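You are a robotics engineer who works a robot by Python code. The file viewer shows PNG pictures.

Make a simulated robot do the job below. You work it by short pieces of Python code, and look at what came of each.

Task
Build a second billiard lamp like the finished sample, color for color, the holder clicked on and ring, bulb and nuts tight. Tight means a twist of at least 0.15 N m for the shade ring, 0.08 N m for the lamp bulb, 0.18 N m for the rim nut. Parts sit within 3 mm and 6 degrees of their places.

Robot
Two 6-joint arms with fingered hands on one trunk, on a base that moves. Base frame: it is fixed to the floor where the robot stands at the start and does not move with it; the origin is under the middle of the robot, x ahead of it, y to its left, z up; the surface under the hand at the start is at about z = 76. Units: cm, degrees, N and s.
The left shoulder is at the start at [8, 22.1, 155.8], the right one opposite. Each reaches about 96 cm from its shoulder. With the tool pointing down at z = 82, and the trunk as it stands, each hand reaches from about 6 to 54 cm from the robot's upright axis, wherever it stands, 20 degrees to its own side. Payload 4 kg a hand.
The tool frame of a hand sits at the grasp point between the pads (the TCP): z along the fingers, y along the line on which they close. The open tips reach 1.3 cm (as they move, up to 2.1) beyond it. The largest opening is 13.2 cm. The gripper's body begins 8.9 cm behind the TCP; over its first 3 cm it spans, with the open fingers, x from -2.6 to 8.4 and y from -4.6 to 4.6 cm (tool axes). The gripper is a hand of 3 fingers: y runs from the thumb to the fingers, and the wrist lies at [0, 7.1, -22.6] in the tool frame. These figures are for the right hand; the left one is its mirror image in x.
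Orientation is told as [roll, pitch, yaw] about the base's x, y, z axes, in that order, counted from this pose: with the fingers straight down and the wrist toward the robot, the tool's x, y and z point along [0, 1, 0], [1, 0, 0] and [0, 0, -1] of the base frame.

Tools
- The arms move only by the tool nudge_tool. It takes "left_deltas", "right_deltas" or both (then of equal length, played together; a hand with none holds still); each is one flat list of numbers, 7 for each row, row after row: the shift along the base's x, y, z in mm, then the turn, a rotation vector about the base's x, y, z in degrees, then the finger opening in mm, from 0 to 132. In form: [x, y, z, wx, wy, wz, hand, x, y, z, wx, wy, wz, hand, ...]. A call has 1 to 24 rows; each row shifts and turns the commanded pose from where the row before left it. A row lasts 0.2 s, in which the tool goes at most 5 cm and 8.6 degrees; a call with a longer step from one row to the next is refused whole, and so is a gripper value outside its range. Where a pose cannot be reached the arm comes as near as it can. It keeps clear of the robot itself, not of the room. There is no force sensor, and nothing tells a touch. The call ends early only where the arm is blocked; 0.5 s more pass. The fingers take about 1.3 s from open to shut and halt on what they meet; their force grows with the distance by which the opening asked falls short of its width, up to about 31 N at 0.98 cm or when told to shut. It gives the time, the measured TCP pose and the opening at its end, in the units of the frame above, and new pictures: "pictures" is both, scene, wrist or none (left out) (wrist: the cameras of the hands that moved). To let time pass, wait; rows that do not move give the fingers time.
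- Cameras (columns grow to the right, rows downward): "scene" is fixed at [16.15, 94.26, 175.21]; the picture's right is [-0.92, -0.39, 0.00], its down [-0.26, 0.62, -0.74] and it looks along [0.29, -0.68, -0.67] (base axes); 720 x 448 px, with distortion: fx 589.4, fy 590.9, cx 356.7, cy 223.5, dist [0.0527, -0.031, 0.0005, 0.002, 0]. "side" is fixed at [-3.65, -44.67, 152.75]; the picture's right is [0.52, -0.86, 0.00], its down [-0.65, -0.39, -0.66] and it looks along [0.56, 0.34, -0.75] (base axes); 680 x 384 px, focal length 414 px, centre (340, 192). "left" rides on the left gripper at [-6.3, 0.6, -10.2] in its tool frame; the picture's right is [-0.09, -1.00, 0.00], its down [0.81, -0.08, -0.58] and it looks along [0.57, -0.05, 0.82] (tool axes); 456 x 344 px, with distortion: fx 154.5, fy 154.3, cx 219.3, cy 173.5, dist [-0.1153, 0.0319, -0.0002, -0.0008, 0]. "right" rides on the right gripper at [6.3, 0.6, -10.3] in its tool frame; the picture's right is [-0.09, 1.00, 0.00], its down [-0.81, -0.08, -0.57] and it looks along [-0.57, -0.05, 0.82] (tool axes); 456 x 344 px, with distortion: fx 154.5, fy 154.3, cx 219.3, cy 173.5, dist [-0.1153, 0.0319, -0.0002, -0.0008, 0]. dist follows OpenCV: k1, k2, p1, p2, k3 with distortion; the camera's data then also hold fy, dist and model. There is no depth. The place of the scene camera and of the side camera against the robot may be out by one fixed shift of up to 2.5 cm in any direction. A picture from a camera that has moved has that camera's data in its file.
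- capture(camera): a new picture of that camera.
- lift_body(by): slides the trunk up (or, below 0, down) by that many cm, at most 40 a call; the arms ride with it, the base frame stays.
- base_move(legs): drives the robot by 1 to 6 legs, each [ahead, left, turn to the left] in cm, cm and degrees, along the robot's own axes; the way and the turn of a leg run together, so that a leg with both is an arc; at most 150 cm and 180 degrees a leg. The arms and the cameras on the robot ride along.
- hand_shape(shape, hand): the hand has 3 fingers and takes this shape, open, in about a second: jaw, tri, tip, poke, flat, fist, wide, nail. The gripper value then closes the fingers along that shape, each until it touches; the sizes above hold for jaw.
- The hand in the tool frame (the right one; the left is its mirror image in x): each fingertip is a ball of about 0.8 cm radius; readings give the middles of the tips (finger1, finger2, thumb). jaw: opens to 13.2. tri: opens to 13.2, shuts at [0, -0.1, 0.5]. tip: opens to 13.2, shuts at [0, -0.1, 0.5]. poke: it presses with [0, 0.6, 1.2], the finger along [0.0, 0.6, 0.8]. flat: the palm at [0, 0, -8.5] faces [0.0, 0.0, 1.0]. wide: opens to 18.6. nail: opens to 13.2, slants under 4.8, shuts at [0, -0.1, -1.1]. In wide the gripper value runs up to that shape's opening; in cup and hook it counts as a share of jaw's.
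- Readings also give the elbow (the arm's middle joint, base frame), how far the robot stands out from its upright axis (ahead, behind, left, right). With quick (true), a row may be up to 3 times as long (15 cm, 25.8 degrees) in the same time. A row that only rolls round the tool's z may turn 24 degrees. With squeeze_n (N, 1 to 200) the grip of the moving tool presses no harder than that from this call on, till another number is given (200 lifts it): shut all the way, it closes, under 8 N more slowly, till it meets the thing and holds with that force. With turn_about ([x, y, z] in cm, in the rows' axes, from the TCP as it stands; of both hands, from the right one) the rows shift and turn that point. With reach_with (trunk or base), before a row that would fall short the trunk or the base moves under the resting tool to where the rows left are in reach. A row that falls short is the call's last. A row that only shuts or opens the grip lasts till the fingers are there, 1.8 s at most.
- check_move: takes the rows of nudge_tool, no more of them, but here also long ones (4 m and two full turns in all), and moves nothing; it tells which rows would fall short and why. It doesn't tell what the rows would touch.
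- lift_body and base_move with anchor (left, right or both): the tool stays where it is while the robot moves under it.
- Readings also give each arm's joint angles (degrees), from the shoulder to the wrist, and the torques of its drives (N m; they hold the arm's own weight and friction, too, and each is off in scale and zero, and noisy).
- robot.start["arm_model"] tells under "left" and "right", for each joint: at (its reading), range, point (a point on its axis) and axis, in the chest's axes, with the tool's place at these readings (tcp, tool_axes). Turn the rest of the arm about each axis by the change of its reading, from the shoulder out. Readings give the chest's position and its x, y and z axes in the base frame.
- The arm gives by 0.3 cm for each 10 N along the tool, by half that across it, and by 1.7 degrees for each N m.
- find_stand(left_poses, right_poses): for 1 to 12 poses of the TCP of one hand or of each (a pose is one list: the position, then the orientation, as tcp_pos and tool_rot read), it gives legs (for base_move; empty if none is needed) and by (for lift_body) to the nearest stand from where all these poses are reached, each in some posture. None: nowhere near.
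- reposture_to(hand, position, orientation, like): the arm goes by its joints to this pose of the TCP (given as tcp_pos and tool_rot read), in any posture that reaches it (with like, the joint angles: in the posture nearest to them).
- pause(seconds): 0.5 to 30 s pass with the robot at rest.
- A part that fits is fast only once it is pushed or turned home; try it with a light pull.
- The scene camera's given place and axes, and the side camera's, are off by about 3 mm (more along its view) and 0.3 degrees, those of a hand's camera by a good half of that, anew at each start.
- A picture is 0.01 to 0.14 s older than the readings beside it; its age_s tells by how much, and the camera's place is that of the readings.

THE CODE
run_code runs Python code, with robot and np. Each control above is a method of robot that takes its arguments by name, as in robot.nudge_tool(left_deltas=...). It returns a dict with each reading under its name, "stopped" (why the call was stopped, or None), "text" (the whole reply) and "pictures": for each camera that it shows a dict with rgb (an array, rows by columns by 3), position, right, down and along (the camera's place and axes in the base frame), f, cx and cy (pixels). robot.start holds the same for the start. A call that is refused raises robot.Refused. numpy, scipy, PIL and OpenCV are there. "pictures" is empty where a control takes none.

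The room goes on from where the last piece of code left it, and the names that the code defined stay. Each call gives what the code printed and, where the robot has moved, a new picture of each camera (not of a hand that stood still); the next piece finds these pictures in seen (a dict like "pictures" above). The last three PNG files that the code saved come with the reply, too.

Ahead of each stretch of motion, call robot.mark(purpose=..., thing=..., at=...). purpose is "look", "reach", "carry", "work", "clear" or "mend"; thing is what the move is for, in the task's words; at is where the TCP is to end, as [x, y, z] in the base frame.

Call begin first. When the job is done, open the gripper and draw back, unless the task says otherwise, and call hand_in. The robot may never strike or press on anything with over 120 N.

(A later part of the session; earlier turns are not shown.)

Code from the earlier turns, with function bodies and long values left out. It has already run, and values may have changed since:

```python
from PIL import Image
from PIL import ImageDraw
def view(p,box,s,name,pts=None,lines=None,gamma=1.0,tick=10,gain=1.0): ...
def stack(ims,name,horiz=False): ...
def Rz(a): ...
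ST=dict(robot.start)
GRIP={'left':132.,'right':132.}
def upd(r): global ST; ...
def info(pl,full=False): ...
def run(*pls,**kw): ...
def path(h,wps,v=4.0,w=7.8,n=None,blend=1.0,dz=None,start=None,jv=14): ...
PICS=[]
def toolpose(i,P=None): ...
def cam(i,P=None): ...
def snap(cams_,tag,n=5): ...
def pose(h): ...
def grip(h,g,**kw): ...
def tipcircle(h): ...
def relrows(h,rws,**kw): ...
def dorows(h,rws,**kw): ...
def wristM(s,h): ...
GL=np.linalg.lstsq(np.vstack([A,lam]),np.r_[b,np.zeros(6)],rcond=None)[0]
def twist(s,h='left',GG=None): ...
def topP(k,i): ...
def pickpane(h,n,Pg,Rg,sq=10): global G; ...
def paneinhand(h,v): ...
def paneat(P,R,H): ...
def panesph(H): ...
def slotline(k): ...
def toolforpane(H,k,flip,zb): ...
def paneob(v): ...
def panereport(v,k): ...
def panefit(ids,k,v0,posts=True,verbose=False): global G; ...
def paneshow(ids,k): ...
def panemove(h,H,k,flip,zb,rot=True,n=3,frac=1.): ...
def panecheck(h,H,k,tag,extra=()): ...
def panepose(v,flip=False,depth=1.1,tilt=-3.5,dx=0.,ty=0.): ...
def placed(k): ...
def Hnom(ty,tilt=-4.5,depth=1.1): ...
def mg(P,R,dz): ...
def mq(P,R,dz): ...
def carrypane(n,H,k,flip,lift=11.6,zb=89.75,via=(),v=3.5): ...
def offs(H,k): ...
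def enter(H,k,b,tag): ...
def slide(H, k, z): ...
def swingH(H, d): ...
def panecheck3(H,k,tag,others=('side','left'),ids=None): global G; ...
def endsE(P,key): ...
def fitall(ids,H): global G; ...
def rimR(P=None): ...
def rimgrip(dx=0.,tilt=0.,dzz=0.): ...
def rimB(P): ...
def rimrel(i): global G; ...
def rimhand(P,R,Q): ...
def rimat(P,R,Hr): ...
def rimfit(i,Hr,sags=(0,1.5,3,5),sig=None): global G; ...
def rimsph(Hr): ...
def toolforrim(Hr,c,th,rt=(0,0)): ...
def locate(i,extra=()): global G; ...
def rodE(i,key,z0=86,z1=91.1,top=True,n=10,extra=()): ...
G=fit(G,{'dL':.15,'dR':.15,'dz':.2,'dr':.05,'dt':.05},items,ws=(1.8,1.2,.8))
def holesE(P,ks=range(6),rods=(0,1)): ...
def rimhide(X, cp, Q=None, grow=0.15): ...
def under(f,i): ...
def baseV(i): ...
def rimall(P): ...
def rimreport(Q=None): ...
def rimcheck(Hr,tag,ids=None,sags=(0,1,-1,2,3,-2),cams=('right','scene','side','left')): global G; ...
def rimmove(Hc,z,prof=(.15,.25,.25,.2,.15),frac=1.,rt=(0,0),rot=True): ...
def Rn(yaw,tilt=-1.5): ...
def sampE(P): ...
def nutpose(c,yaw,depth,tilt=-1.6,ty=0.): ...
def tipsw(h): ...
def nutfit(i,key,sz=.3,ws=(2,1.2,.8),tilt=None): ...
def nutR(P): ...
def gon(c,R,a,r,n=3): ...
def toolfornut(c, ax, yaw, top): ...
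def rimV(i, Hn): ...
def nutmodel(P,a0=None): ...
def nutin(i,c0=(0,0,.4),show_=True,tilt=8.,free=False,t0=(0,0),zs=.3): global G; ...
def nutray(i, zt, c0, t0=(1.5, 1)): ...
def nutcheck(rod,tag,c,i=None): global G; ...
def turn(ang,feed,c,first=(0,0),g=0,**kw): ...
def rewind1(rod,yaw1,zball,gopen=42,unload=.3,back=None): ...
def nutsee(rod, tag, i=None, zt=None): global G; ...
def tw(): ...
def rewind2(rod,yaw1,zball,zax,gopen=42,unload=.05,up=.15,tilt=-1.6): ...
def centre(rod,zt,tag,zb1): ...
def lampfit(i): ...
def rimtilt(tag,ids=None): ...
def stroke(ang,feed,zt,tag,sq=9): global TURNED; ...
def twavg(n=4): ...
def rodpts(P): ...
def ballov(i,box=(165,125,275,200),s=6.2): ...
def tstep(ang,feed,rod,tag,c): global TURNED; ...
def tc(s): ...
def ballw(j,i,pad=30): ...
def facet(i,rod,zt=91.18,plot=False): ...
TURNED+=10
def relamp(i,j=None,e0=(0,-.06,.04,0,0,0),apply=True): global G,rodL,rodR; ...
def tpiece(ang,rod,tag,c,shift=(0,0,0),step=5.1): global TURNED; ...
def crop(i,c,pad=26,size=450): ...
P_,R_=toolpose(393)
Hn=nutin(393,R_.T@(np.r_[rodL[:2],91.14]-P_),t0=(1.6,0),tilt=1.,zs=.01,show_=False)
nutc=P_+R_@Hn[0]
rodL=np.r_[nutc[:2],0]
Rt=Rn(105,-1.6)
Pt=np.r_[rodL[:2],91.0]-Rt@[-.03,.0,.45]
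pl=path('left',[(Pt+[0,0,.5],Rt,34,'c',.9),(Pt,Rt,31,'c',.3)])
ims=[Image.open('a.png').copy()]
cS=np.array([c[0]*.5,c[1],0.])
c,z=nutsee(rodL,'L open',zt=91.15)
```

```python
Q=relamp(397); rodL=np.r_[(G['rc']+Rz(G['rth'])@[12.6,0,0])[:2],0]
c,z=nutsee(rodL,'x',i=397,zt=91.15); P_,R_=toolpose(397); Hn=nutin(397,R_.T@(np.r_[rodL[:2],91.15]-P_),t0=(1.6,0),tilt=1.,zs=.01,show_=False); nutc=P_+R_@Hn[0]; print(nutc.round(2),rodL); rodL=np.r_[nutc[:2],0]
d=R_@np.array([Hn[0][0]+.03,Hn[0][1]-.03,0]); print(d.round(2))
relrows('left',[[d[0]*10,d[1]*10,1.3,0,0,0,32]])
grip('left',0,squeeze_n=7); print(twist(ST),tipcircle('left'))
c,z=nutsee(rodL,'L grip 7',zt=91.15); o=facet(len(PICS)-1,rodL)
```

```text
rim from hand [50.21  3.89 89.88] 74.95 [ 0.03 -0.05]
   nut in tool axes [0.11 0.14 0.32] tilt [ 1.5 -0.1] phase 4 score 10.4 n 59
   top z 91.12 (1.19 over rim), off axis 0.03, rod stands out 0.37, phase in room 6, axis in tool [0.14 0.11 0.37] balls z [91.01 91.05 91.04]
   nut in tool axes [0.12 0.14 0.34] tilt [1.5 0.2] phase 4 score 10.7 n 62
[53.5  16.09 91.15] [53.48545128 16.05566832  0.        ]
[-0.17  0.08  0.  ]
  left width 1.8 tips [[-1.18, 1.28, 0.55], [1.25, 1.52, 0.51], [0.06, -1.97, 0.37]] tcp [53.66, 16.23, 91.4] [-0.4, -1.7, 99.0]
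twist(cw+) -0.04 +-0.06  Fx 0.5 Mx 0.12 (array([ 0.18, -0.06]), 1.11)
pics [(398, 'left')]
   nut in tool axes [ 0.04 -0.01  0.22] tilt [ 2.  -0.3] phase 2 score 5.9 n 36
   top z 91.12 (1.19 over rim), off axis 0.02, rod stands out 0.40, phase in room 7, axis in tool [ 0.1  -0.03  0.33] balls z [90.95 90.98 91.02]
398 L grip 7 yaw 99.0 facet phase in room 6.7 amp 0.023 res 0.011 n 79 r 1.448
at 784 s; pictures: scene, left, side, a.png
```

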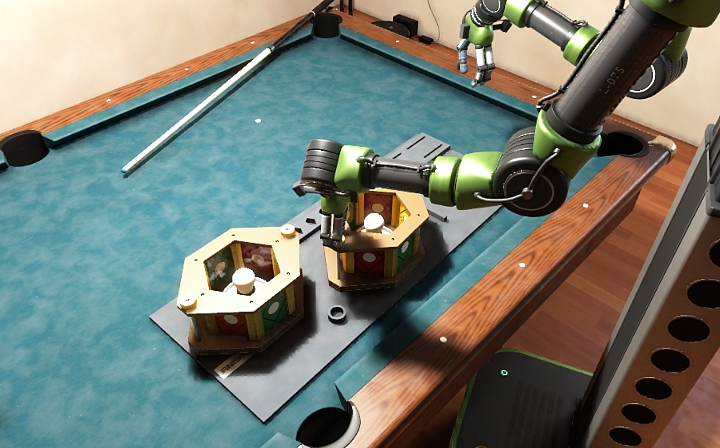

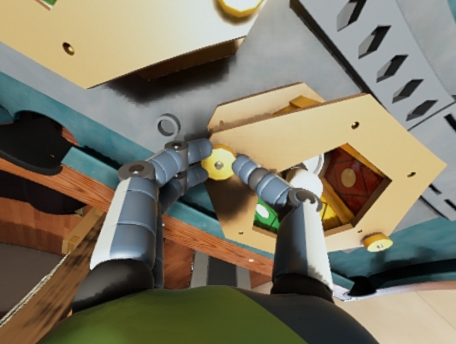

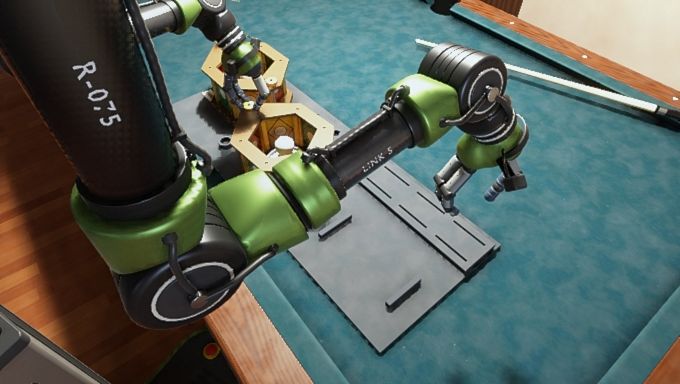

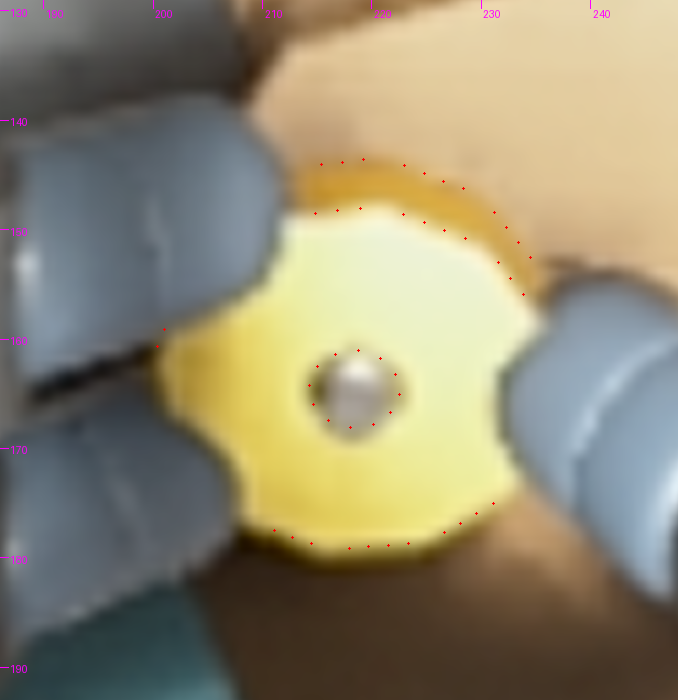

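```python
ims=[Image.open('a.png').copy()]; cS=np.array([.03,-.01,0.])
for k in range(3):
    ok=tpiece(6,rodL,'nutL x%d'%k,cS,step=3.1)
    t_=np.array(ST['left_fingertips'])
    if not ok or tw()>.3 or t_[:2,1].min()<1.0: break
stack([im.resize((340,340)) for im in ims],'a.png',True)
```

```text
True [53.69, 16.19, 91.4] [-0.3, -1.9, 93.3] 1.78 twist(cw+) 0.04 +-0.06  Fx 0.7 Mx 0.30 (array([ 0.05, -0.03]), 1.0) [[-1.18, 1.28, 0.55], [1.18, 1.37, 0.52], [0.03, -1.83, 0.26]]
pics [(399, 'left')]
   nut in tool axes [0.07 0.02 0.24] tilt [ 1.8 -0.3] phase 28 score 5.9 n 35
   top z 91.15 (1.22 over rim), off axis 0.02, rod stands out 0.42, phase in room 5, axis in tool [ 0.13 -0.    0.34] balls z [90.98 91.01 91.17]
399 nutL x0 yaw 93.3 facet phase in room 6.7 amp 0.023 res 0.016 n 73 r 1.453
True [53.72, 16.05, 91.38] [-0.2, -1.8, 87.0] 1.72 twist(cw+) -0.01 +-0.06  Fx 0.3 Mx 0.26 (array([ 0.05, -0.03]), 1.0) [[-1.18, 1.28, 0.55], [1.18, 1.37, 0.52], [0.03, -1.83, 0.26]]
pics [(400, 'left')]
   nut in tool axes [-0.06  0.05  0.19] tilt [ 1.7 -0.4] phase 20 score 4.8 n 33
   top z 91.10 (1.17 over rim), off axis 0.03, rod stands out 0.40, phase in room 7, axis in tool [0.05 0.01 0.37] balls z [90.97 90.99 91.16]
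400 nutL x1 yaw 87.0 facet phase in room 4.5 amp 0.022 res 0.012 n 72 r 1.450
True [53.69, 16.04, 91.4] [-0.1, -1.9, 81.2] 1.69 twist(cw+) -0.01 +-0.06  Fx -0.5 Mx 0.22 (array([ 0.05, -0.03]), 1.0) [[-1.18, 1.28, 0.55], [1.18, 1.37, 0.52], [0.03, -1.83, 0.26]]
pics [(401, 'left')]
   nut in tool axes [-0.08  0.05  0.2 ] tilt [ 1.6 -0.7] phase 14 score 3.6 n 28
   top z 91.10 (1.18 over rim), off axis 0.02, rod stands out 0.40, phase in room 7, axis in tool [0.04 0.02 0.38] balls z [90.98 91.01 91.17]
401 nutL x2 yaw 81.2 facet phase in room 4.1 amp 0.021 res 0.012 n 72 r 1.447
at 786 s; pictures: scene, left, side, a.png
```

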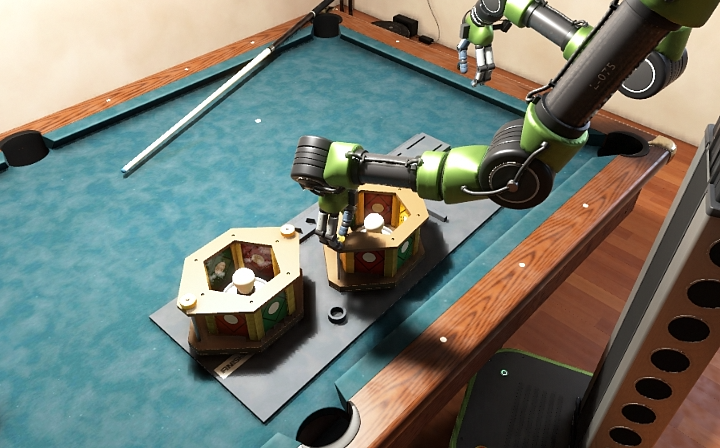

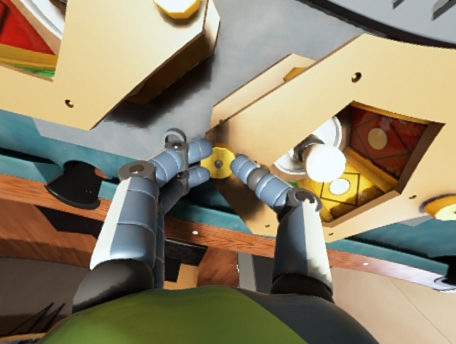

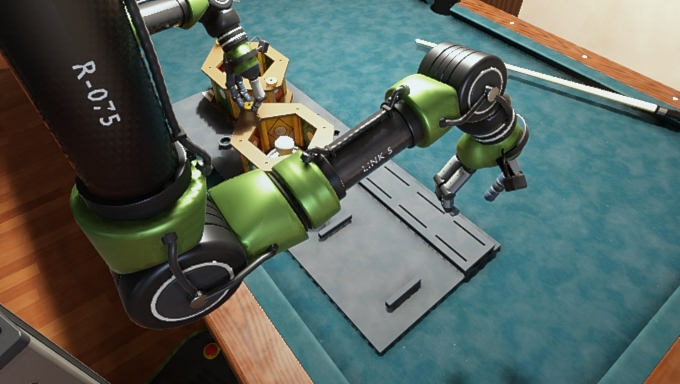

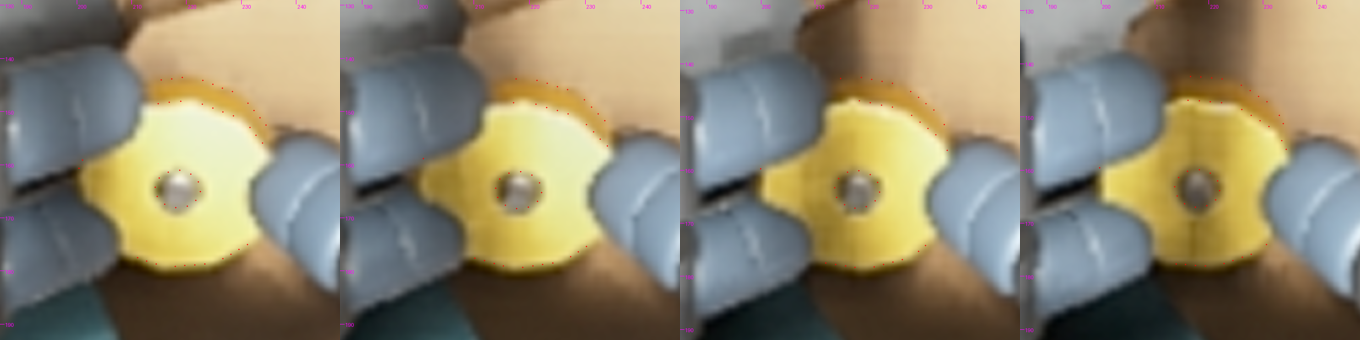

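```python
robot.mark(purpose='work',thing='rim nut',at=[53.6,16.1,91.4])
ims=[]; cS=np.array([-.03,.02,0.])
ok=tpiece(20,rodL,'nutL y0',cS,step=8.4)
print(ST['left_joint torques'])
```

```text
True [53.53, 16.0, 91.32] [-0.1, -1.6, 61.1] 1.74 twist(cw+) 0.10 +-0.06  Fx -4.0 Mx 0.33 (array([-0.05, -0.07]), 0.96) [[-1.18, 1.28, 0.55], [1.2, 1.17, 0.37], [0.03, -1.83, 0.26]]
pics [(402, 'left')]
   nut in tool axes [-0.15  0.09  0.2 ] tilt [ 1.6 -0. ] phase 25 score 4.7 n 30
   top z 91.10 (1.17 over rim), off axis 0.08, rod stands out 0.37, phase in room 6, axis in tool [-0.04  0.01  0.39] balls z [90.97 91.15 91.18]
402 nutL y0 yaw 61.1 facet phase in room 5.9 amp 0.021 res 0.010 n 72 r 1.449
[-0.09, 17.26, 2.07, 8.73, 1.08, 0.43, -0.41]
at 788 s; pictures: scene, left, side, a.png
```

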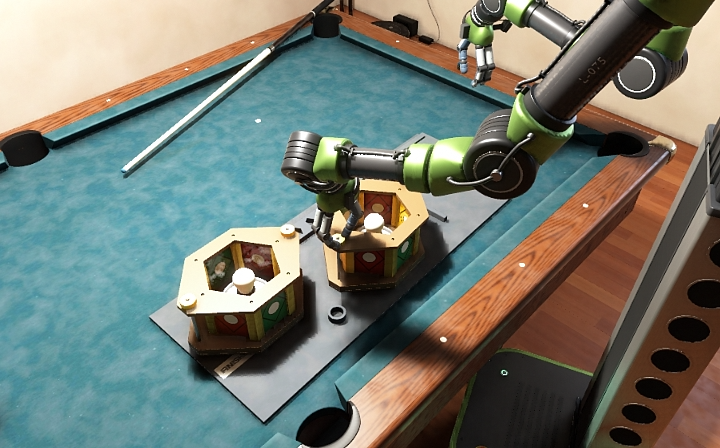

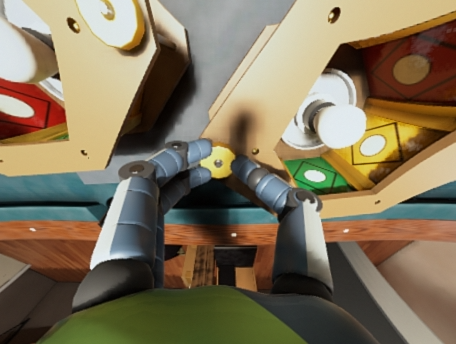

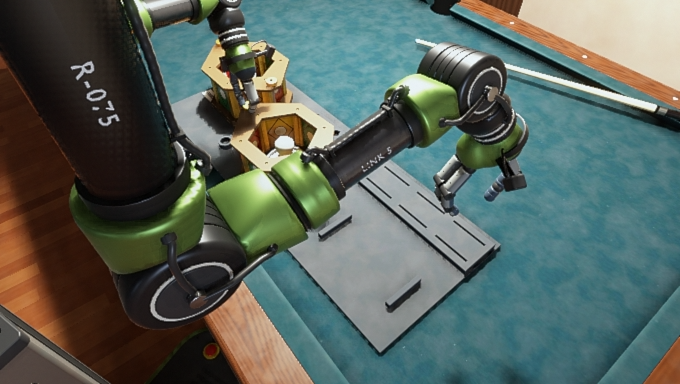

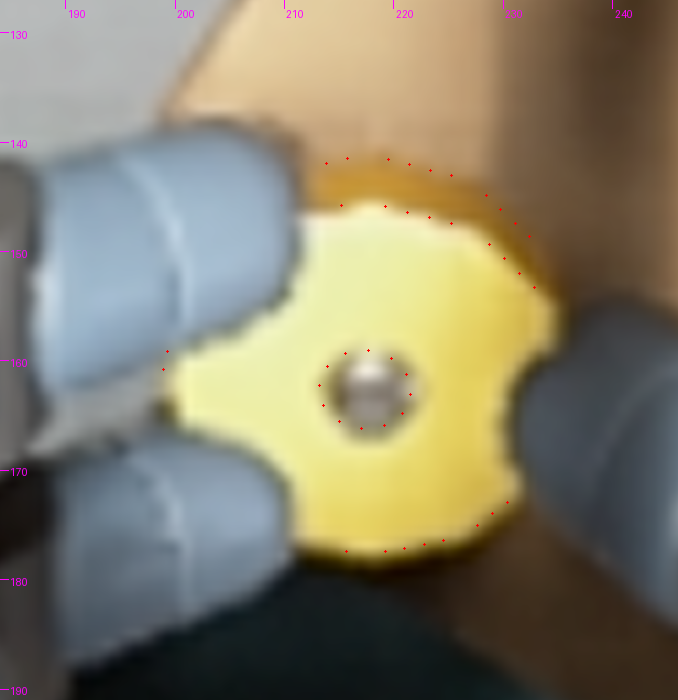

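```python
print(GL)
def tvals(s):
    w=twist(s).split(); return float(w[1]),float(w[4]),float(w[6])
rowsT=[]
for i in range(298,len(PICS)):
    p=PICS[i]
    if p['cam']!='left': continue
    s=p['st']; t,fx,mx=tvals(s); rowsT.append((i,t,fx,mx,s['left_tool_rot'][2],s['left_width'],s['left_joint torques'][4:],s['left_joint angles'][4:]))
for r_ in rowsT:
    if abs(r_[2])>1.4 or r_[0]>=370: print(r_,PICS[r_[0]]['tag'])
fr=np.array([r_[:5] for r_ in rowsT if r_[0]<=369 and not 326<=r_[0]<=350]); 
A=np.c_[np.ones(len(fr)),fr[:,2],fr[:,3]]; x=np.linalg.lstsq(A,fr[:,1],rcond=None)[0]; print('free: bias, per Fx, per Mx',x.round(3),'res',(fr[:,1]-A@x).std().round(3),len(fr))
```

```text
[-0.00322458 -0.44210277  0.00847404 -0.03824287  0.10069197  0.02934262]
(307, -0.02, -3.3, 0.04, 132.9, 2.16, [-0.66, 0.76, -0.27], [11.7, -46.6, 164.3]) n2 at thread
(308, -0.26, -5.2, -0.57, -32.2, 2.17, [1.27, 0.38, -0.26], [2.1, -105.9, 6.5]) n2 stroke 1a
(309, -0.15, -3.2, 0.05, 157.6, 2.08, [-0.83, 0.25, -0.16], [-12.2, -46.6, -156.8]) n2 stroke 1b
(312, -0.02, -2.2, 0.11, 158.1, 2.1, [-0.67, 0.39, -0.16], [-15.7, -47.5, -154.8]) n2 stroke 2
(321, -0.1, -2.1, -0.09, 13.1, 2.33, [0.6, 0.22, -0.09], [27.2, -100.8, 43.9]) n2 stroke 4.1
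(322, -0.1, -2.5, -0.46, -36.8, 2.28, [0.6, 0.13, -0.12], [0.8, -105.0, 0.7]) n2 stroke 4.2
(327, 0.06, 2.1, -0.17, -45.1, 1.97, [-0.58, -0.12, 0.18], [-3.9, -101.6, -5.6]) n2 regrip 4
(328, 0.16, 3.4, -0.23, -68.8, 2.0, [-0.92, 0.27, 0.22], [-17.8, -103.4, -24.8]) n2 stroke 5.0
(329, 0.1, 3.0, 0.21, -92.8, 2.0, [-1.02, 0.16, 0.22], [-30.0, -100.8, -46.2]) n2 stroke 5.1
(330, 0.07, 3.8, 0.94, -117.1, 2.0, [-1.66, 0.35, 0.32], [-38.8, -92.2, -66.8]) n2 stroke 5.2
(333, 0.14, 3.2, 0.58, 85.9, 2.24, [1.15, -0.34, 0.21], [36.0, -66.8, 107.8]) n2 stroke 6.0
(334, 0.06, 2.6, 0.87, 61.9, 2.25, [1.24, -0.58, 0.21], [38.3, -80.2, 86.3]) n2 stroke 6.1
(335, 0.02, 1.5, 0.85, 38.0, 2.26, [1.0, -0.73, 0.15], [34.8, -91.8, 66.3]) n2 stroke 6.2
(341, -0.04, -2.2, 1.02, 164.4, 2.24, [-1.08, 1.05, -0.14], [-19.4, -49.7, -146.8]) n2 stroke 6.8
(356, 0.11, 1.9, 0.01, 160.1, 2.2, [0.46, 0.37, 0.11], [11.6, -48.1, 161.0]) nut1 on rod
(357, 0.2, 3.0, -0.06, -175.2, 2.21, [0.49, 0.73, 0.15], [-12.4, -47.8, -160.0]) nutL s1
(360, -0.14, -3.0, -0.05, -175.3, 2.13, [-0.78, 0.22, -0.14], [-12.3, -48.2, -160.5]) nutL s2
(370, -0.01, -0.3, -1.06, 100.1, 2.16, [-0.65, 0.14, 0.01], [38.8, -78.2, 92.9]) nutL s5
(371, -0.07, 0.2, 0.2, 60.0, 2.07, [0.5, -0.22, 0.1], [33.5, -99.3, 60.1]) nutL s5
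(373, -0.06, -0.3, 0.07, 104.9, 3.9, [0.44, 0.28, 0.04], [38.3, -75.9, 97.6]) nutL r5
(374, -0.08, -0.0, -0.58, 104.8, 2.6, [-0.16, 0.15, 0.09], [38.4, -75.0, 97.0]) nutL s6 grip
(375, 0.03, 1.4, -0.36, 70.0, 2.53, [-0.09, -0.23, 0.14], [36.0, -94.1, 68.1]) nutL s6
(376, 0.22, 1.5, -0.57, 35.4, 2.51, [-0.45, -0.09, 0.0], [23.9, -107.7, 38.9]) nutL s6
(378, -0.03, 1.7, -1.22, 20.0, 2.04, [-0.71, 0.65, 0.21], [16.0, -111.1, 25.2]) nutL s7
(379, 0.04, -0.2, 0.27, 95.2, 3.73, [0.66, 0.12, -0.02], [38.7, -81.0, 89.1]) nutL r6
(381, -0.05, 0.5, -0.29, 95.2, 2.53, [0.12, 0.02, 0.12], [38.8, -80.6, 88.5]) nutL s8 grip
(382, 0.02, 0.2, -1.32, 86.9, 2.14, [-0.91, 0.18, 0.03], [38.3, -84.9, 81.9]) nutL t0
(385, -0.03, 0.2, -1.44, 77.2, 1.87, [-1.0, 0.37, 0.07], [37.5, -90.5, 73.6]) nutL t1
(387, -0.02, -2.5, 0.19, 57.3, 1.77, [0.82, 0.24, -0.18], [32.2, -100.0, 57.8]) nutL u0
(388, 0.2, -3.1, 0.1, 37.5, 1.75, [0.82, 0.05, -0.4], [24.6, -107.0, 40.8]) nutL u1
(389, 0.18, -4.3, -0.33, 17.8, 1.75, [0.91, 0.32, -0.5], [14.6, -111.6, 22.9]) nutL v0
(390, -0.35, -13.8, -1.2, -2.7, 1.65, [3.27, 1.09, -0.96], [2.4, -113.8, 4.1]) nutL v1
(391, 0.0, -0.1, -0.06, -3.0, 4.26, [0.01, -0.28, 0.02], [2.8, -114.0, 4.0]) L open after slip
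(393, -0.08, 0.4, 0.16, 104.9, 4.52, [0.57, 0.17, 0.12], [37.9, -78.6, 99.5]) tri open
(394, 0.07, -0.0, 0.19, 104.8, 3.21, [0.56, 0.14, -0.03], [38.3, -75.1, 96.9]) L before grip
(395, -0.1, 2.8, -0.12, 104.8, 1.55, [0.42, -0.4, 0.36], [38.4, -74.9, 96.8]) L grip 13
(396, -0.1, 4.9, -0.37, 99.2, 1.3, [0.17, -0.89, 0.55], [38.7, -78.1, 91.9]) nutL w0
(397, -0.04, -0.9, -0.39, 99.0, 3.31, [0.0, 0.32, -0.02], [38.8, -78.4, 91.8]) L open
(398, -0.04, 0.5, 0.12, 99.0, 1.8, [0.53, 0.03, 0.11], [38.6, -78.5, 91.8]) L grip 7
(399, 0.04, 0.7, 0.3, 93.3, 1.78, [0.69, -0.1, 0.06], [38.6, -81.9, 87.1]) nutL x0
(400, -0.01, 0.3, 0.26, 87.0, 1.72, [0.65, -0.05, 0.06], [38.2, -85.4, 82.1]) nutL x1
(401, -0.01, -0.5, 0.22, 81.2, 1.69, [0.63, 0.08, -0.01], [37.6, -88.6, 77.5]) nutL x2
(402, 0.1, -4.0, 0.33, 61.1, 1.74, [1.08, 0.43, -0.41], [33.6, -98.5, 60.8]) nutL y0
free: bias, per Fx, per Mx [0.008 0.032 0.109] res 0.068 43
at 788 s; pictures: none, as the robot has not moved
```

```python
def twc(s=None):
    t,fx,mx=tvals(s or ST); return t-.008-.035*fx-.06*mx
def twavg(n=3):
    v=[(twc(),)+tvals(ST)]
    for k in range(n):
        upd(robot.pause(seconds=.5)); v.append((twc(),)+tvals(ST))
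    v=np.array(v); print('   corrected',v[:,0].round(2),'mean %.2f'%v[:,0].mean(),'raw %.2f Fx %.1f Mx %.2f'%tuple(v[:,1:].mean(0)),ST['left_fingertips']); return v[:,0].mean()
twavg(4)
for i in (375,376,378,382,385,387,388,389,390,395,396,398,399,400,401,402): print(i,'%.2f'%twc(PICS[i]['st']),end='; ')
```

```text
corrected [0.21 0.18 0.2  0.24 0.19] mean 0.21 raw 0.08 Fx -4.3 Mx 0.34 [[-1.18, 1.28, 0.55], [1.17, 1.22, 0.5], [0.03, -1.83, 0.26]]
375 -0.01; 376 0.19; 378 -0.02; 382 0.08; 385 0.04; 387 0.05; 388 0.29; 389 0.34; 390 0.20; 395 -0.20; 396 -0.26; 398 -0.07; 399 -0.01; 400 -0.04; 401 -0.01; 402 0.21;
at 790 s; pictures: scene, side
```

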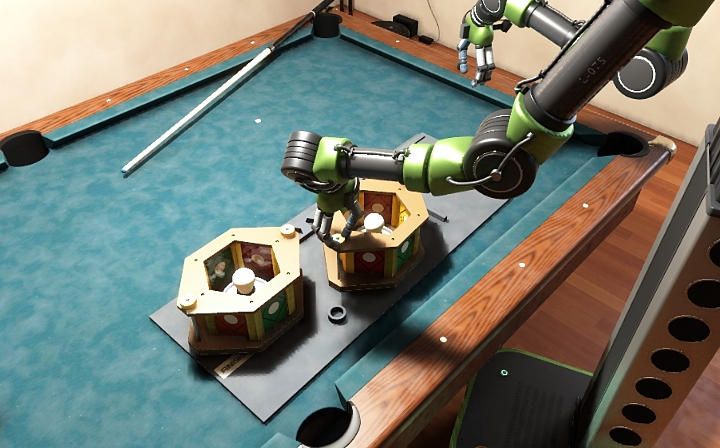

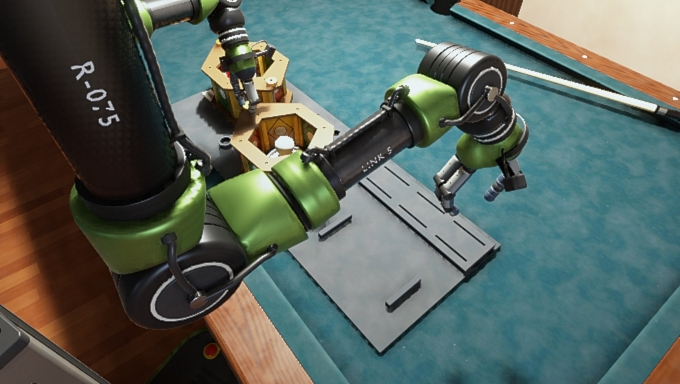

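```python
def parts(s):
    ax_,t,R=wristM(s,'left'); g=R.T@[0,0,-1.]; t0=np.array([-np.cross(g,a)@GL[:3] for a in ax_])+GL[3:]
    wv=np.linalg.solve(ax_.T,[0,-.314,1.]); return wv,t-t0,ax_
L=[i for i,p in enumerate(PICS) if p['cam']=='left' and 'st' in p]
free=[i for i in L if (298<=i<=325 or 351<=i<=369 or 40<=i<=58 or 82<=i<=105 or i in (10,11,12,15,16,17,18,19,20,373,379,391,393,394,397))]
seenT=set(); F=[]
for i in free:
    k=tuple(PICS[i]['st']['left_joint torques'])
    if k not in seenT: seenT.add(k); F.append(i)
D=[parts(PICS[i]['st']) for i in F]; print(len(F),'j7 axis in tool',D[0][2][2].round(3),'wv example',parts(ST)[0].round(2))
sig=np.array([.1,.08,.04])
from scipy.optimize import least_squares
def tw_g(x,wv,dt): g=np.r_[x[0],x[1],1.]; return (wv*g)@(dt-x[2:5]),np.linalg.norm(wv*g*sig)
def res(x): return np.r_[[a/b for a,b in (tw_g(x,d[0],d[1]) for d in D)],(x[:2]-1)/.25,x[2:5]/.1]
so=least_squares(res,np.r_[1,1,0,0,0.],loss='soft_l1'); XG=so.x; C=np.linalg.inv(so.jac.T@so.jac); print('gains j5,j6 rel. to j7; offsets',XG.round(3),'+-',np.sqrt(np.diag(C)).round(3),'rms',res(XG)[:len(D)].std().round(2))
def twg(s):
    wv,dt,_=parts(s); a,b=tw_g(XG,wv,dt); return a,b
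for grp,ii in (('ring',(59,60,67,73,74,75,76,77,78,79)),('bulb',(105,108,111,113,115,117)),('nutR',range(327,348)),('nutL',range(369,403))):
    print(grp,['%d:%.2f(Fx%.0f)'%(i,twg(PICS[i]['st'])[0],tvals(PICS[i]['st'])[1]) for i in ii if PICS[i]['cam']=='left'])
print('now',twg(ST))
```

```text
82 j7 axis in tool [-0.     0.643 -0.766] wv example [-0.2  -0.35 -1.  ]
gains j5,j6 rel. to j7; offsets [7.410e-01 1.134e+00 8.000e-03 7.000e-03 1.000e-03] +- [0.092 0.172 0.039 0.033 0.01 ] rms 1.14
ring ['59:0.16(Fx3)', '60:0.18(Fx2)', '67:0.01(Fx-5)', '73:-0.10(Fx0)', '74:0.16(Fx-1)', '75:0.33(Fx-2)', '76:0.22(Fx-1)', '77:0.15(Fx-2)', '78:0.29(Fx-3)', '79:-0.09(Fx0)']
bulb ['105:-0.10(Fx0)', '108:-0.01(Fx-0)', '111:0.07(Fx2)', '113:0.07(Fx-0)', '115:0.06(Fx-0)', '117:0.17(Fx-0)']
nutR ['327:0.01(Fx2)', '328:0.10(Fx3)', '329:0.07(Fx3)', '330:0.04(Fx4)', '331:0.04(Fx0)', '332:0.02(Fx0)', '333:0.15(Fx3)', '334:0.11(Fx3)', '335:0.08(Fx2)', '336:0.01(Fx-0)', '337:0.06(Fx-0)', '338:0.08(Fx1)', '339:0.11(Fx1)', '340:0.03(Fx0)', '341:0.07(Fx-2)', '345:-0.19(Fx1)', '347:-0.10(Fx-1)']
nutL ['369:0.02(Fx-1)', '370:0.00(Fx-0)', '371:-0.05(Fx0)', '373:-0.06(Fx-0)', '374:-0.07(Fx-0)', '375:0.02(Fx1)', '376:0.16(Fx2)', '378:-0.13(Fx2)', '379:0.04(Fx-0)', '381:-0.05(Fx0)', '382:-0.00(Fx0)', '385:-0.09(Fx0)', '387:-0.01(Fx-2)', '388:0.24(Fx-3)', '389:0.25(Fx-4)', '390:0.02(Fx-14)', '391:0.01(Fx-0)', '393:-0.08(Fx0)', '394:0.08(Fx-0)', '395:-0.07(Fx3)', '396:-0.04(Fx5)', '397:-0.04(Fx-1)', '398:-0.03(Fx0)', '399:0.05(Fx1)', '400:0.01(Fx0)', '401:-0.00(Fx-0)', '402:0.12(Fx-4)']
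now (np.float64(0.08835982159969834), np.float64(0.053128500574332715))
at 790 s; pictures: none, as the robot has not moved
```

```python
def twavg(n=3):
    v=[(twg(ST)[0],)+tvals(ST)]
    for k in range(n):
        upd(robot.pause(seconds=.5)); v.append((twg(ST)[0],)+tvals(ST))
    v=np.array(v); print('   twist',v[:,0].round(2),'mean %.2f'%v[:,0].mean(),'raw %.2f Fx %.1f Mx %.2f'%tuple(v[:,1:].mean(0)),ST['left_fingertips']); return v[:,0].mean()
def flick(angs,rod,tag,shift=None,zt=91.15):
    global TURNED
    P,R=pose('left'); z=R[:,2]; rws=[] if shift is None else [list(np.array(shift)*10)+[0,0,0,0]]
    rws+=[[0,0,0]+list(z*a)+[0] for a in angs]; ok=dorows('left',rws); TURNED+=sum(angs)
    print(ok,ST['left_tcp_pos'],ST['left_tool_rot'],ST['left_width'],'twist %.2f'%twg(ST)[0],twist(ST)[22:],tipcircle('left'),ST['left_fingertips'])
    cc,z_=nutsee(rod,tag,zt=zt); ims.append(Image.open('a.png').copy()); o=facet(len(PICS)-1,rod,zt=zt); return ok
ims=[]; P,R=pose('left')
ok=flick([20],rodL,'nutL f0',shift=R@np.array([-.14,0,0]))
```

```text
True [53.79, 16.0, 91.31] [0.2, -1.5, 41.2] 1.58 twist -0.01 6  Fx -4.3 Mx 0.31 (array([-0.05, -0.06]), 0.95) [[-1.18, 1.28, 0.55], [1.13, 1.23, 0.52], [0.02, -1.81, 0.35]]
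pics [(403, 'left')]
   nut in tool axes [0.   0.02 0.24] tilt [ 2.  -0.5] phase 7 score 4.3 n 31
   top z 90.99 (1.06 over rim), off axis 0.07, rod stands out 0.18, phase in room 5, axis in tool [ 0.16 -0.06  0.5 ] balls z [90.96 91.   91.09]
403 nutL f0 yaw 41.2 facet phase in room 3.8 amp 0.018 res 0.010 n 68 r 1.460
at 791 s; pictures: scene, left, side, a.png
```

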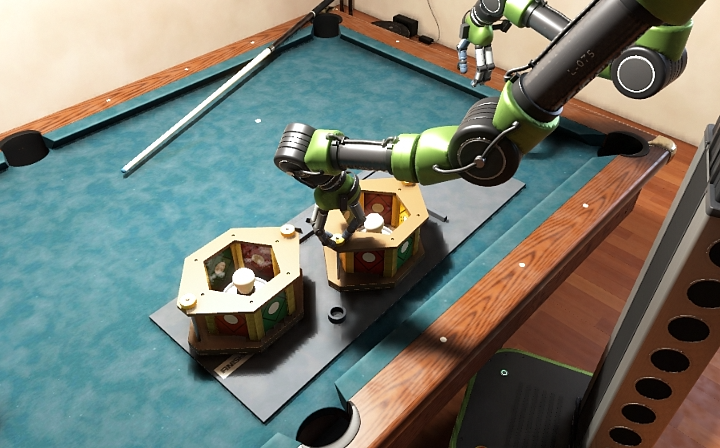

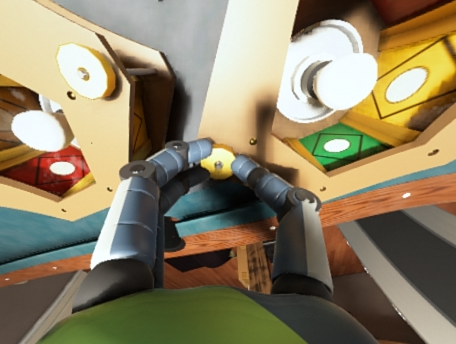

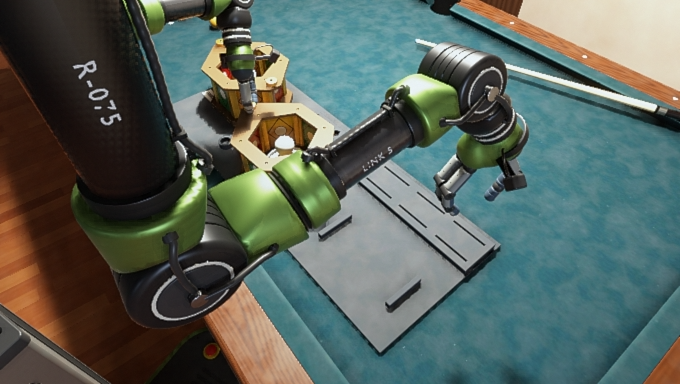

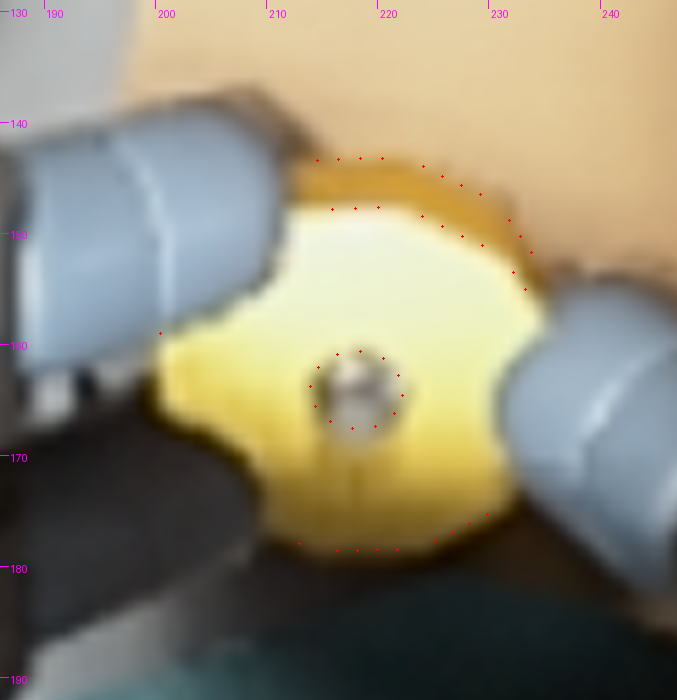

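```python
P,R=pose('left'); d=R@np.array([.15,0,0])
relrows('left',[[d[0]*10,d[1]*10,0,0,0,0,0],[0,0,0,0,0,0,0],[0,0,0,0,0,0,0]],squeeze_n=2)
print(ST['left_tcp_pos'],ST['left_width'],'twist %.2f'%twg(ST)[0],twist(ST)[22:],tipcircle('left'),ST['left_fingertips'])
cc,z_=nutsee(rodL,'L 2N',zt=91.15); print(ST['text'][:400] if 'text' in ST else '')
```

```text
[53.76, 16.03, 91.35] 1.57 twist -0.16 6  Fx -0.8 Mx 0.31 (array([-0.05, -0.02]), 1.04) [[-1.21, 1.4, 0.53], [1.2, 1.33, 0.58], [0.07, -1.85, 0.37]]
pics [(404, 'left')]
   nut in tool axes [-0.05  0.03  0.21] tilt [ 1.6 -0.8] phase 9 score 4.6 n 32
   top z 90.93 (1.00 over rim), off axis 0.16, rod stands out -0.07, phase in room 2, axis in tool [ 0.11 -0.14  0.48] balls z [90.91 90.87 90.99]
clock: 791.6
left_tcp_pos: [53.76, 16.03, 91.35]
left_tool_rot: [0.1, -1.6, 40.8]
left_width: 1.57
left_shape: tri
left_fingertips: [[-1.21, 1.4, 0.53], [1.2, 1.33, 0.58], [0.07, -1.85, 0.37]]
left_joint angles: [-2.1, 22.4, 0.0, 55.3, 26.0, -106.1, 44.0]
left_joint torques: [-0.23, 14.83, 1.65, 8.19, 0.65, -0.23, 0.1]
left_elbow: [25.96, 21.14, 125.48]
right_tcp_pos: [42.05, -39.85, 102.56]
right
at 792 s; pictures: scene, side, a.png
```

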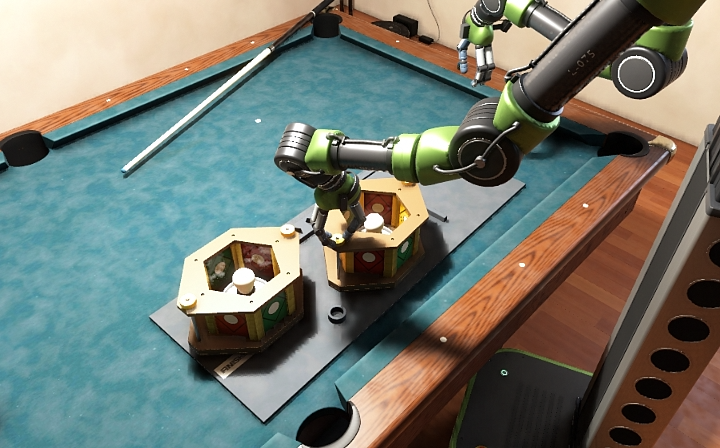

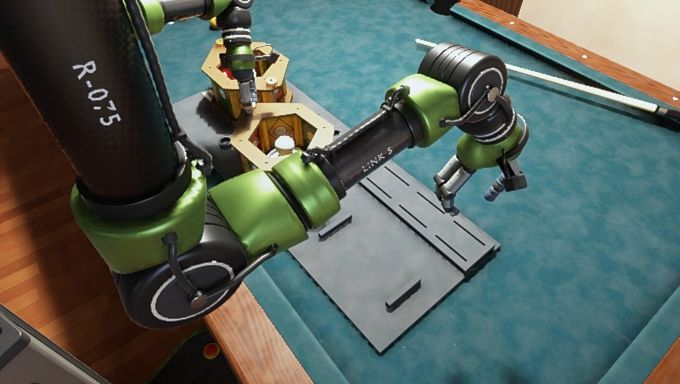

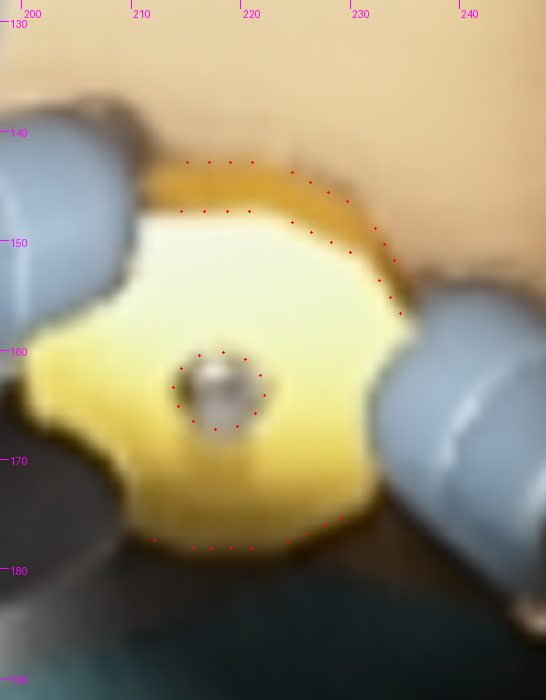

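```python
ii=(341,350,359,374,382,398)
ims=[]
for i in ii:
    im=view(cam(i),(105,120,335,215),2.95,None,gamma=.75); ImageDraw.Draw(im).text((5,265),'%d %s'%(i,PICS[i]['tag']),fill=(255,255,0)); ims.append(im)
stack([stack(ims[0:2],None,True),stack(ims[2:4],None,True),stack(ims[4:6],None,True)],'a.png')
for i in list(range(314,342))+[345,347,350]+list(range(353,405)):
    if PICS[i]['cam']!='left' or PICS[i]['st']['left_width']>3: continue
    import io,contextlib
    with contextlib.redirect_stdout(io.StringIO()): Hn=nutin(i,np.array([-.05,.05,.2]),t0=(1.6,0),tilt=1.,zs=.3,show_=False)
    t=np.array(PICS[i]['st']['left_fingertips']); print(i,Hn[0].round(2),'d',(np.linalg.norm(t[:,:2]-Hn[0][:2],axis=1)).round(2),'below top',(t[:,2]-Hn[0][2]).round(2),'w',PICS[i]['st']['left_width'])
```

```text
314 [-0.14  0.03 -0.04] d [2.03 2.   2.04] below top [0.5  0.52 0.39] w 2.14
315 [-0.08  0.04 -0.  ] d [1.99 1.96 2.04] below top [0.52 0.48 0.35] w 2.12
316 [-0.06  0.03  0.14] d [2.   1.96 2.03] below top [0.38 0.34 0.21] w 2.07
317 [-0.07  0.02  0.27] d [2.06 1.97 2.02] below top [0.11 0.21 0.08] w 2.11
319 [-0.17  0.01  0.17] d [1.97 2.09 2.1 ] below top [0.31 0.35 0.16] w 2.35
320 [-0.15 -0.    0.26] d [1.99 1.99 2.09] below top [0.22 0.22 0.07] w 2.32
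321 [-0.19 -0.04  0.16] d [2.   2.05 2.06] below top [0.32 0.24 0.17] w 2.33
322 [-0.19 -0.08  0.2 ] d [1.95 2.   2.02] below top [0.28 0.31 0.13] w 2.28
323 [-0.19 -0.13  0.29] d [1.99 2.   2.12] below top [ 0.19  0.15 -0.  ] w 2.27
324 [-0.2  -0.13  0.33] d [2.03 2.05 2.13] below top [ 0.08  0.12 -0.04] w 2.22
325 [-0.32 -0.01  0.28] d [1.98 2.05 2.12] below top [ 0.18  0.17 -0.03] w 2.19
327 [0.15 0.18 0.44] d [2.03 1.96 2.03] below top [ 0.06  0.11 -0.03] w 1.97
328 [0.1  0.15 0.29] d [2.02 2.02 2.  ] below top [0.21 0.26 0.12] w 2.0
329 [0.16 0.15 0.43] d [2.07 1.99 2.  ] below top [ 0.07  0.12 -0.02] w 2.0
330 [0.13 0.16 0.36] d [2.03 2.   1.9 ] below top [ 0.14  0.19 -0.04] w 2.0
332 [0.03 0.09 0.34] d [2.03 2.13 2.12] below top [0.12 0.19 0.01] w 2.36
333 [-0.02  0.16  0.29] d [1.86 2.12 2.05] below top [ 0.22  0.22 -0.04] w 2.24
334 [0.01 0.21 0.31] d [1.84 2.06 1.94] below top [ 0.2   0.2  -0.05] w 2.25
335 [0.1  0.18 0.45] d [1.96 2.03 1.92] below top [ 0.08  0.06 -0.19] w 2.26
336 [0.03 0.21 0.29] d [1.9  2.05 1.94] below top [ 0.24  0.22 -0.03] w 2.25
337 [0.11 0.18 0.42] d [1.97 2.03 2.09] below top [ 0.05  0.09 -0.1 ] w 2.17
338 [0.12 0.18 0.4 ] d [1.98 2.03 2.03] below top [ 0.07  0.11 -0.12] w 2.18
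339 [0.09 0.16 0.35] d [1.97 2.06 2.01] below top [ 0.12  0.16 -0.07] w 2.18
340 [0.14 0.06 0.44] d [2.09 2.12 1.91] below top [ 0.03  0.07 -0.16] w 2.23
341 [0.   0.22 0.15] d [1.88 2.06 2.06] below top [0.32 0.36 0.13] w 2.24
345 [-0.02  0.05  0.17] d [1.95 2.12 2.  ] below top [0.25 0.17 0.25] w 2.26
347 [0.04 0.07 0.33] d [1.98 2.07 2.01] below top [0.09 0.01 0.09] w 2.25
350 [0.04 0.06 0.32] d [1.98 2.08 2.  ] below top [0.1  0.02 0.1 ] w 2.25
353 [-0.11  0.02  0.05] d [1.94 2.05 2.07] below top [0.49 0.49 0.31] w 2.39
354 [-0.04 -0.    0.19] d [2.01 2.03 2.04] below top [0.35 0.35 0.17] w 2.21
355 [-0.08  0.    0.11] d [1.98 2.05 2.04] below top [0.43 0.43 0.25] w 2.21
356 [-0.08 -0.02  0.09] d [2.   2.09 2.1 ] below top [0.45 0.42 0.36] w 2.2
357 [-0.17  0.01 -0.06] d [1.93 2.17 2.14] below top [0.43 0.55 0.51] w 2.21
359 [-0.07  0.06  0.05] d [2.15 2.14 2.08] below top [0.51 0.47 0.34] w 2.34
360 [-0.18  0.09 -0.06] d [2.   2.19 2.11] below top [0.58 0.58 0.45] w 2.13
362 [-0.01 -0.11  0.08] d [1.99 2.05 2.16] below top [0.39 0.37 0.33] w 2.21
363 [ 0.1  -0.04  0.44] d [2.16 1.94 2.16] below top [ 0.11  0.01 -0.04] w 2.08
366 [0.02 0.   0.11] d [2.04 2.2  2.14] below top [0.51 0.39 0.31] w 2.1
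367 [0.11 0.04 0.41] d [2.07 2.   2.02] below top [0.08 0.05 0.02] w 2.14
369 [-0.14  0.06  0.11] d [2.04 2.07 2.04] below top [0.35 0.4  0.19] w 2.2
370 [-0.22  0.01  0.09] d [1.92 2.05 1.98] below top [0.4  0.4  0.31] w 2.16
371 [-0.25  0.05  0.16] d [1.87 1.92 1.8 ] below top [0.17 0.26 0.09] w 2.07
374 [-0.07  0.06  0.09] d [2.06 2.01 2.08] below top [0.26 0.37 0.28] w 2.6
375 [-0.02  0.14  0.14] d [1.93 1.92 2.1 ] below top [0.3  0.32 0.21] w 2.53
376 [-0.14  0.13  0.07] d [2.02 2.06 2.09] below top [0.36 0.29 0.28] w 2.51
378 [-0.18  0.29 -0.02] d [1.61 1.7  1.84] below top [0.47 0.42 0.18] w 2.04
381 [-0.02  0.01  0.04] d [1.98 1.93 1.78] below top [0.23 0.32 0.19] w 2.53
382 [-0.12  0.22 -0.05] d [1.55 1.75 1.75] below top [0.35 0.33 0.12] w 2.14
385 [0.01 0.22 0.14] d [1.68 1.56 1.75] below top [ 0.3   0.23 -0.01] w 1.87
387 [-0.1   0.32  0.05] d [1.53 1.63 1.58] below top [0.37 0.36 0.2 ] w 1.77
388 [-0.06  0.3   0.12] d [1.57 1.56 1.69] below top [0.3  0.29 0.04] w 1.75
389 [-0.05  0.22  0.16] d [1.71 1.59 1.62] below top [ 0.23  0.25 -0.  ] w 1.75
390 [-0.25  0.21  0.42] d [1.79 1.5  1.24] below top [ 0.22 -0.5  -0.4 ] w 1.65
395 [0.15 0.03 0.2 ] d [1.75 1.82 1.7 ] below top [0.29 0.35 0.17] w 1.55
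396 [0.21 0.23 0.  ] d [1.44 1.72 1.71] below top [0.28 0.62 0.31] w 1.3
398 [-0.    0.01  0.15] d [1.74 1.97 1.98] below top [0.4  0.36 0.22] w 1.8
399 [0.06 0.03 0.23] d [1.76 1.75 1.86] below top [0.32 0.29 0.03] w 1.78
400 [-0.05  0.04  0.21] d [1.68 1.81 1.87] below top [0.34 0.31 0.05] w 1.72
401 [-0.01  0.04  0.33] d [1.71 1.78 1.87] below top [ 0.22  0.19 -0.07] w 1.69
402 [-0.14  0.09  0.22] d [1.58 1.72 1.93] below top [0.33 0.15 0.04] w 1.74
403 [-0.01  0.02  0.22] d [1.72 1.66 1.83] below top [0.33 0.3  0.13] w 1.58
404 [-0.03  0.03  0.25] d [1.81 1.79 1.88] below top [0.28 0.33 0.12] w 1.57
at 792 s; pictures: a.png
```

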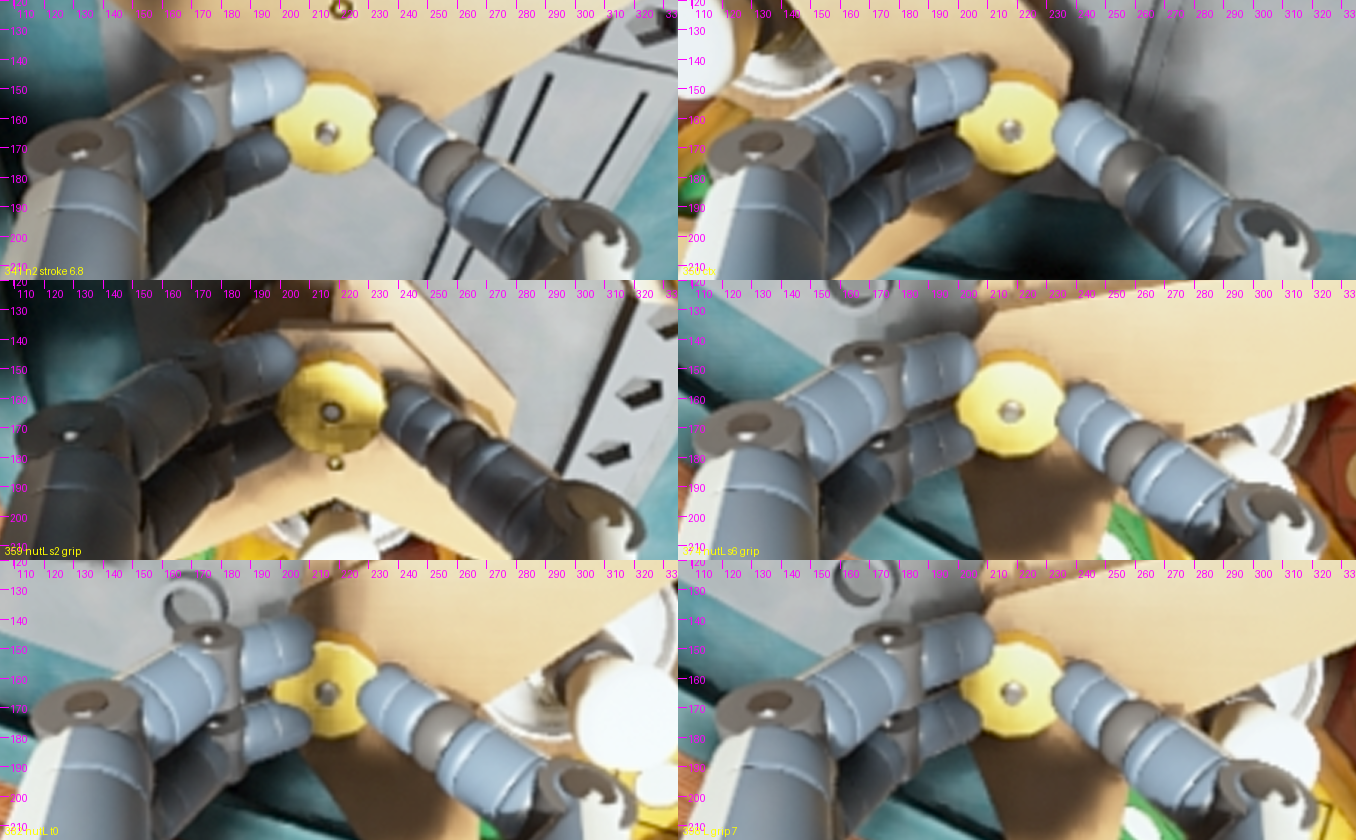

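```python
robot.mark(purpose='mend',thing='rim nut',at=[53.7,16.1,91.7])
relrows('left',[[0,0,1.5,0,0,0,36]],squeeze_n=9)
i,=snap(['left'],'L open y41'); Q=relamp(i); rodL=np.r_[(G['rc']+Rz(G['rth'])@[12.6,0,0])[:2],0]; c,z=nutsee(rodL,'x',i=i,zt=91.15); o=facet(i,rodL,zt=91.15)
P,R=pose('left'); Rt=Rn(120,-1.6); Pt=np.r_[rodL[:2],93.1]-Rt@[0,.05,.45]
pl=path('left',[(Pt,Rt,44,'c',1.,)]); info(pl)
if run(pl):
    upd(robot.hand_shape(shape='jaw',hand='left')); GRIP['left']=132.
    grip('left',42)
    Pt=np.r_[rodL[:2],91.28]-Rt@[-.02,.03,.45]
    pl=path('left',[(Pt+[0,0,.4],Rt,40,'c',.9),(Pt,Rt,40,'c',.3)])
    if run(pl):
        REFL=dict(ST); c,z=nutsee(rodL,'L jaw high',zt=91.15); print(tipcircle('left')); o=facet(len(PICS)-1,rodL,zt=91.15)
```

```text
pics [(405, 'left')]
   rim from hand [50.35  3.74 89.9 ] 74.64 [-0.15  0.09]
   nut in tool axes [-0.06  0.03  0.38] tilt [ 1.7 -0.6] phase 8 score 6.2 n 43
   top z 91.21 (1.28 over rim), off axis 0.05, rod stands out 0.36, phase in room 3, axis in tool [-0.07 -0.02  0.37] balls z [91.03 91.05 91.11]
405 L open y41 yaw 41.1 facet phase in room 4.2 amp 0.019 res 0.016 n 110 r 1.459
left 13 rows; max step 1.8 mm 7.2 deg min margin 9 max dq 7 end q [ -1.   7.   0.  81.  35. -70. 114.] max tilt 2
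  left at [53.76 15.98 93.56] [0.0, -1.6, 119.7] err [0.04 0.14 0.01] [-0.   0.  -0.3] w 4.17
  left width 4.02 tips [[-1.1, 2.78, 0.53], [1.1, 2.86, 0.52], [0.01, -2.87, 0.36]] tcp [53.72, 16.02, 93.52] [0.0, -1.6, 119.6]
  left at [53.75 15.85 91.73] [0.0, -1.8, 120.1] err [0.06 0.01 0.  ] [0.2 0.1 0.1] w 3.89
pics [(406, 'left')]
   nut in tool axes [-0.13  0.16  0.67] tilt [ 1.7 -0.6] phase 26 score 9.8 n 55
   top z 91.09 (1.16 over rim), off axis 0.04, rod stands out 0.41, phase in room 4, axis in tool [-0.05  0.11  0.81] balls z [91.41 91.46 91.44]
(array([-0.01,  0.1 ]), 2.17)
406 L jaw high yaw 120.1 facet phase in room 4.4 amp 0.016 res 0.013 n 180 r 1.457
at 800 s; pictures: scene, left, side, a.png
```

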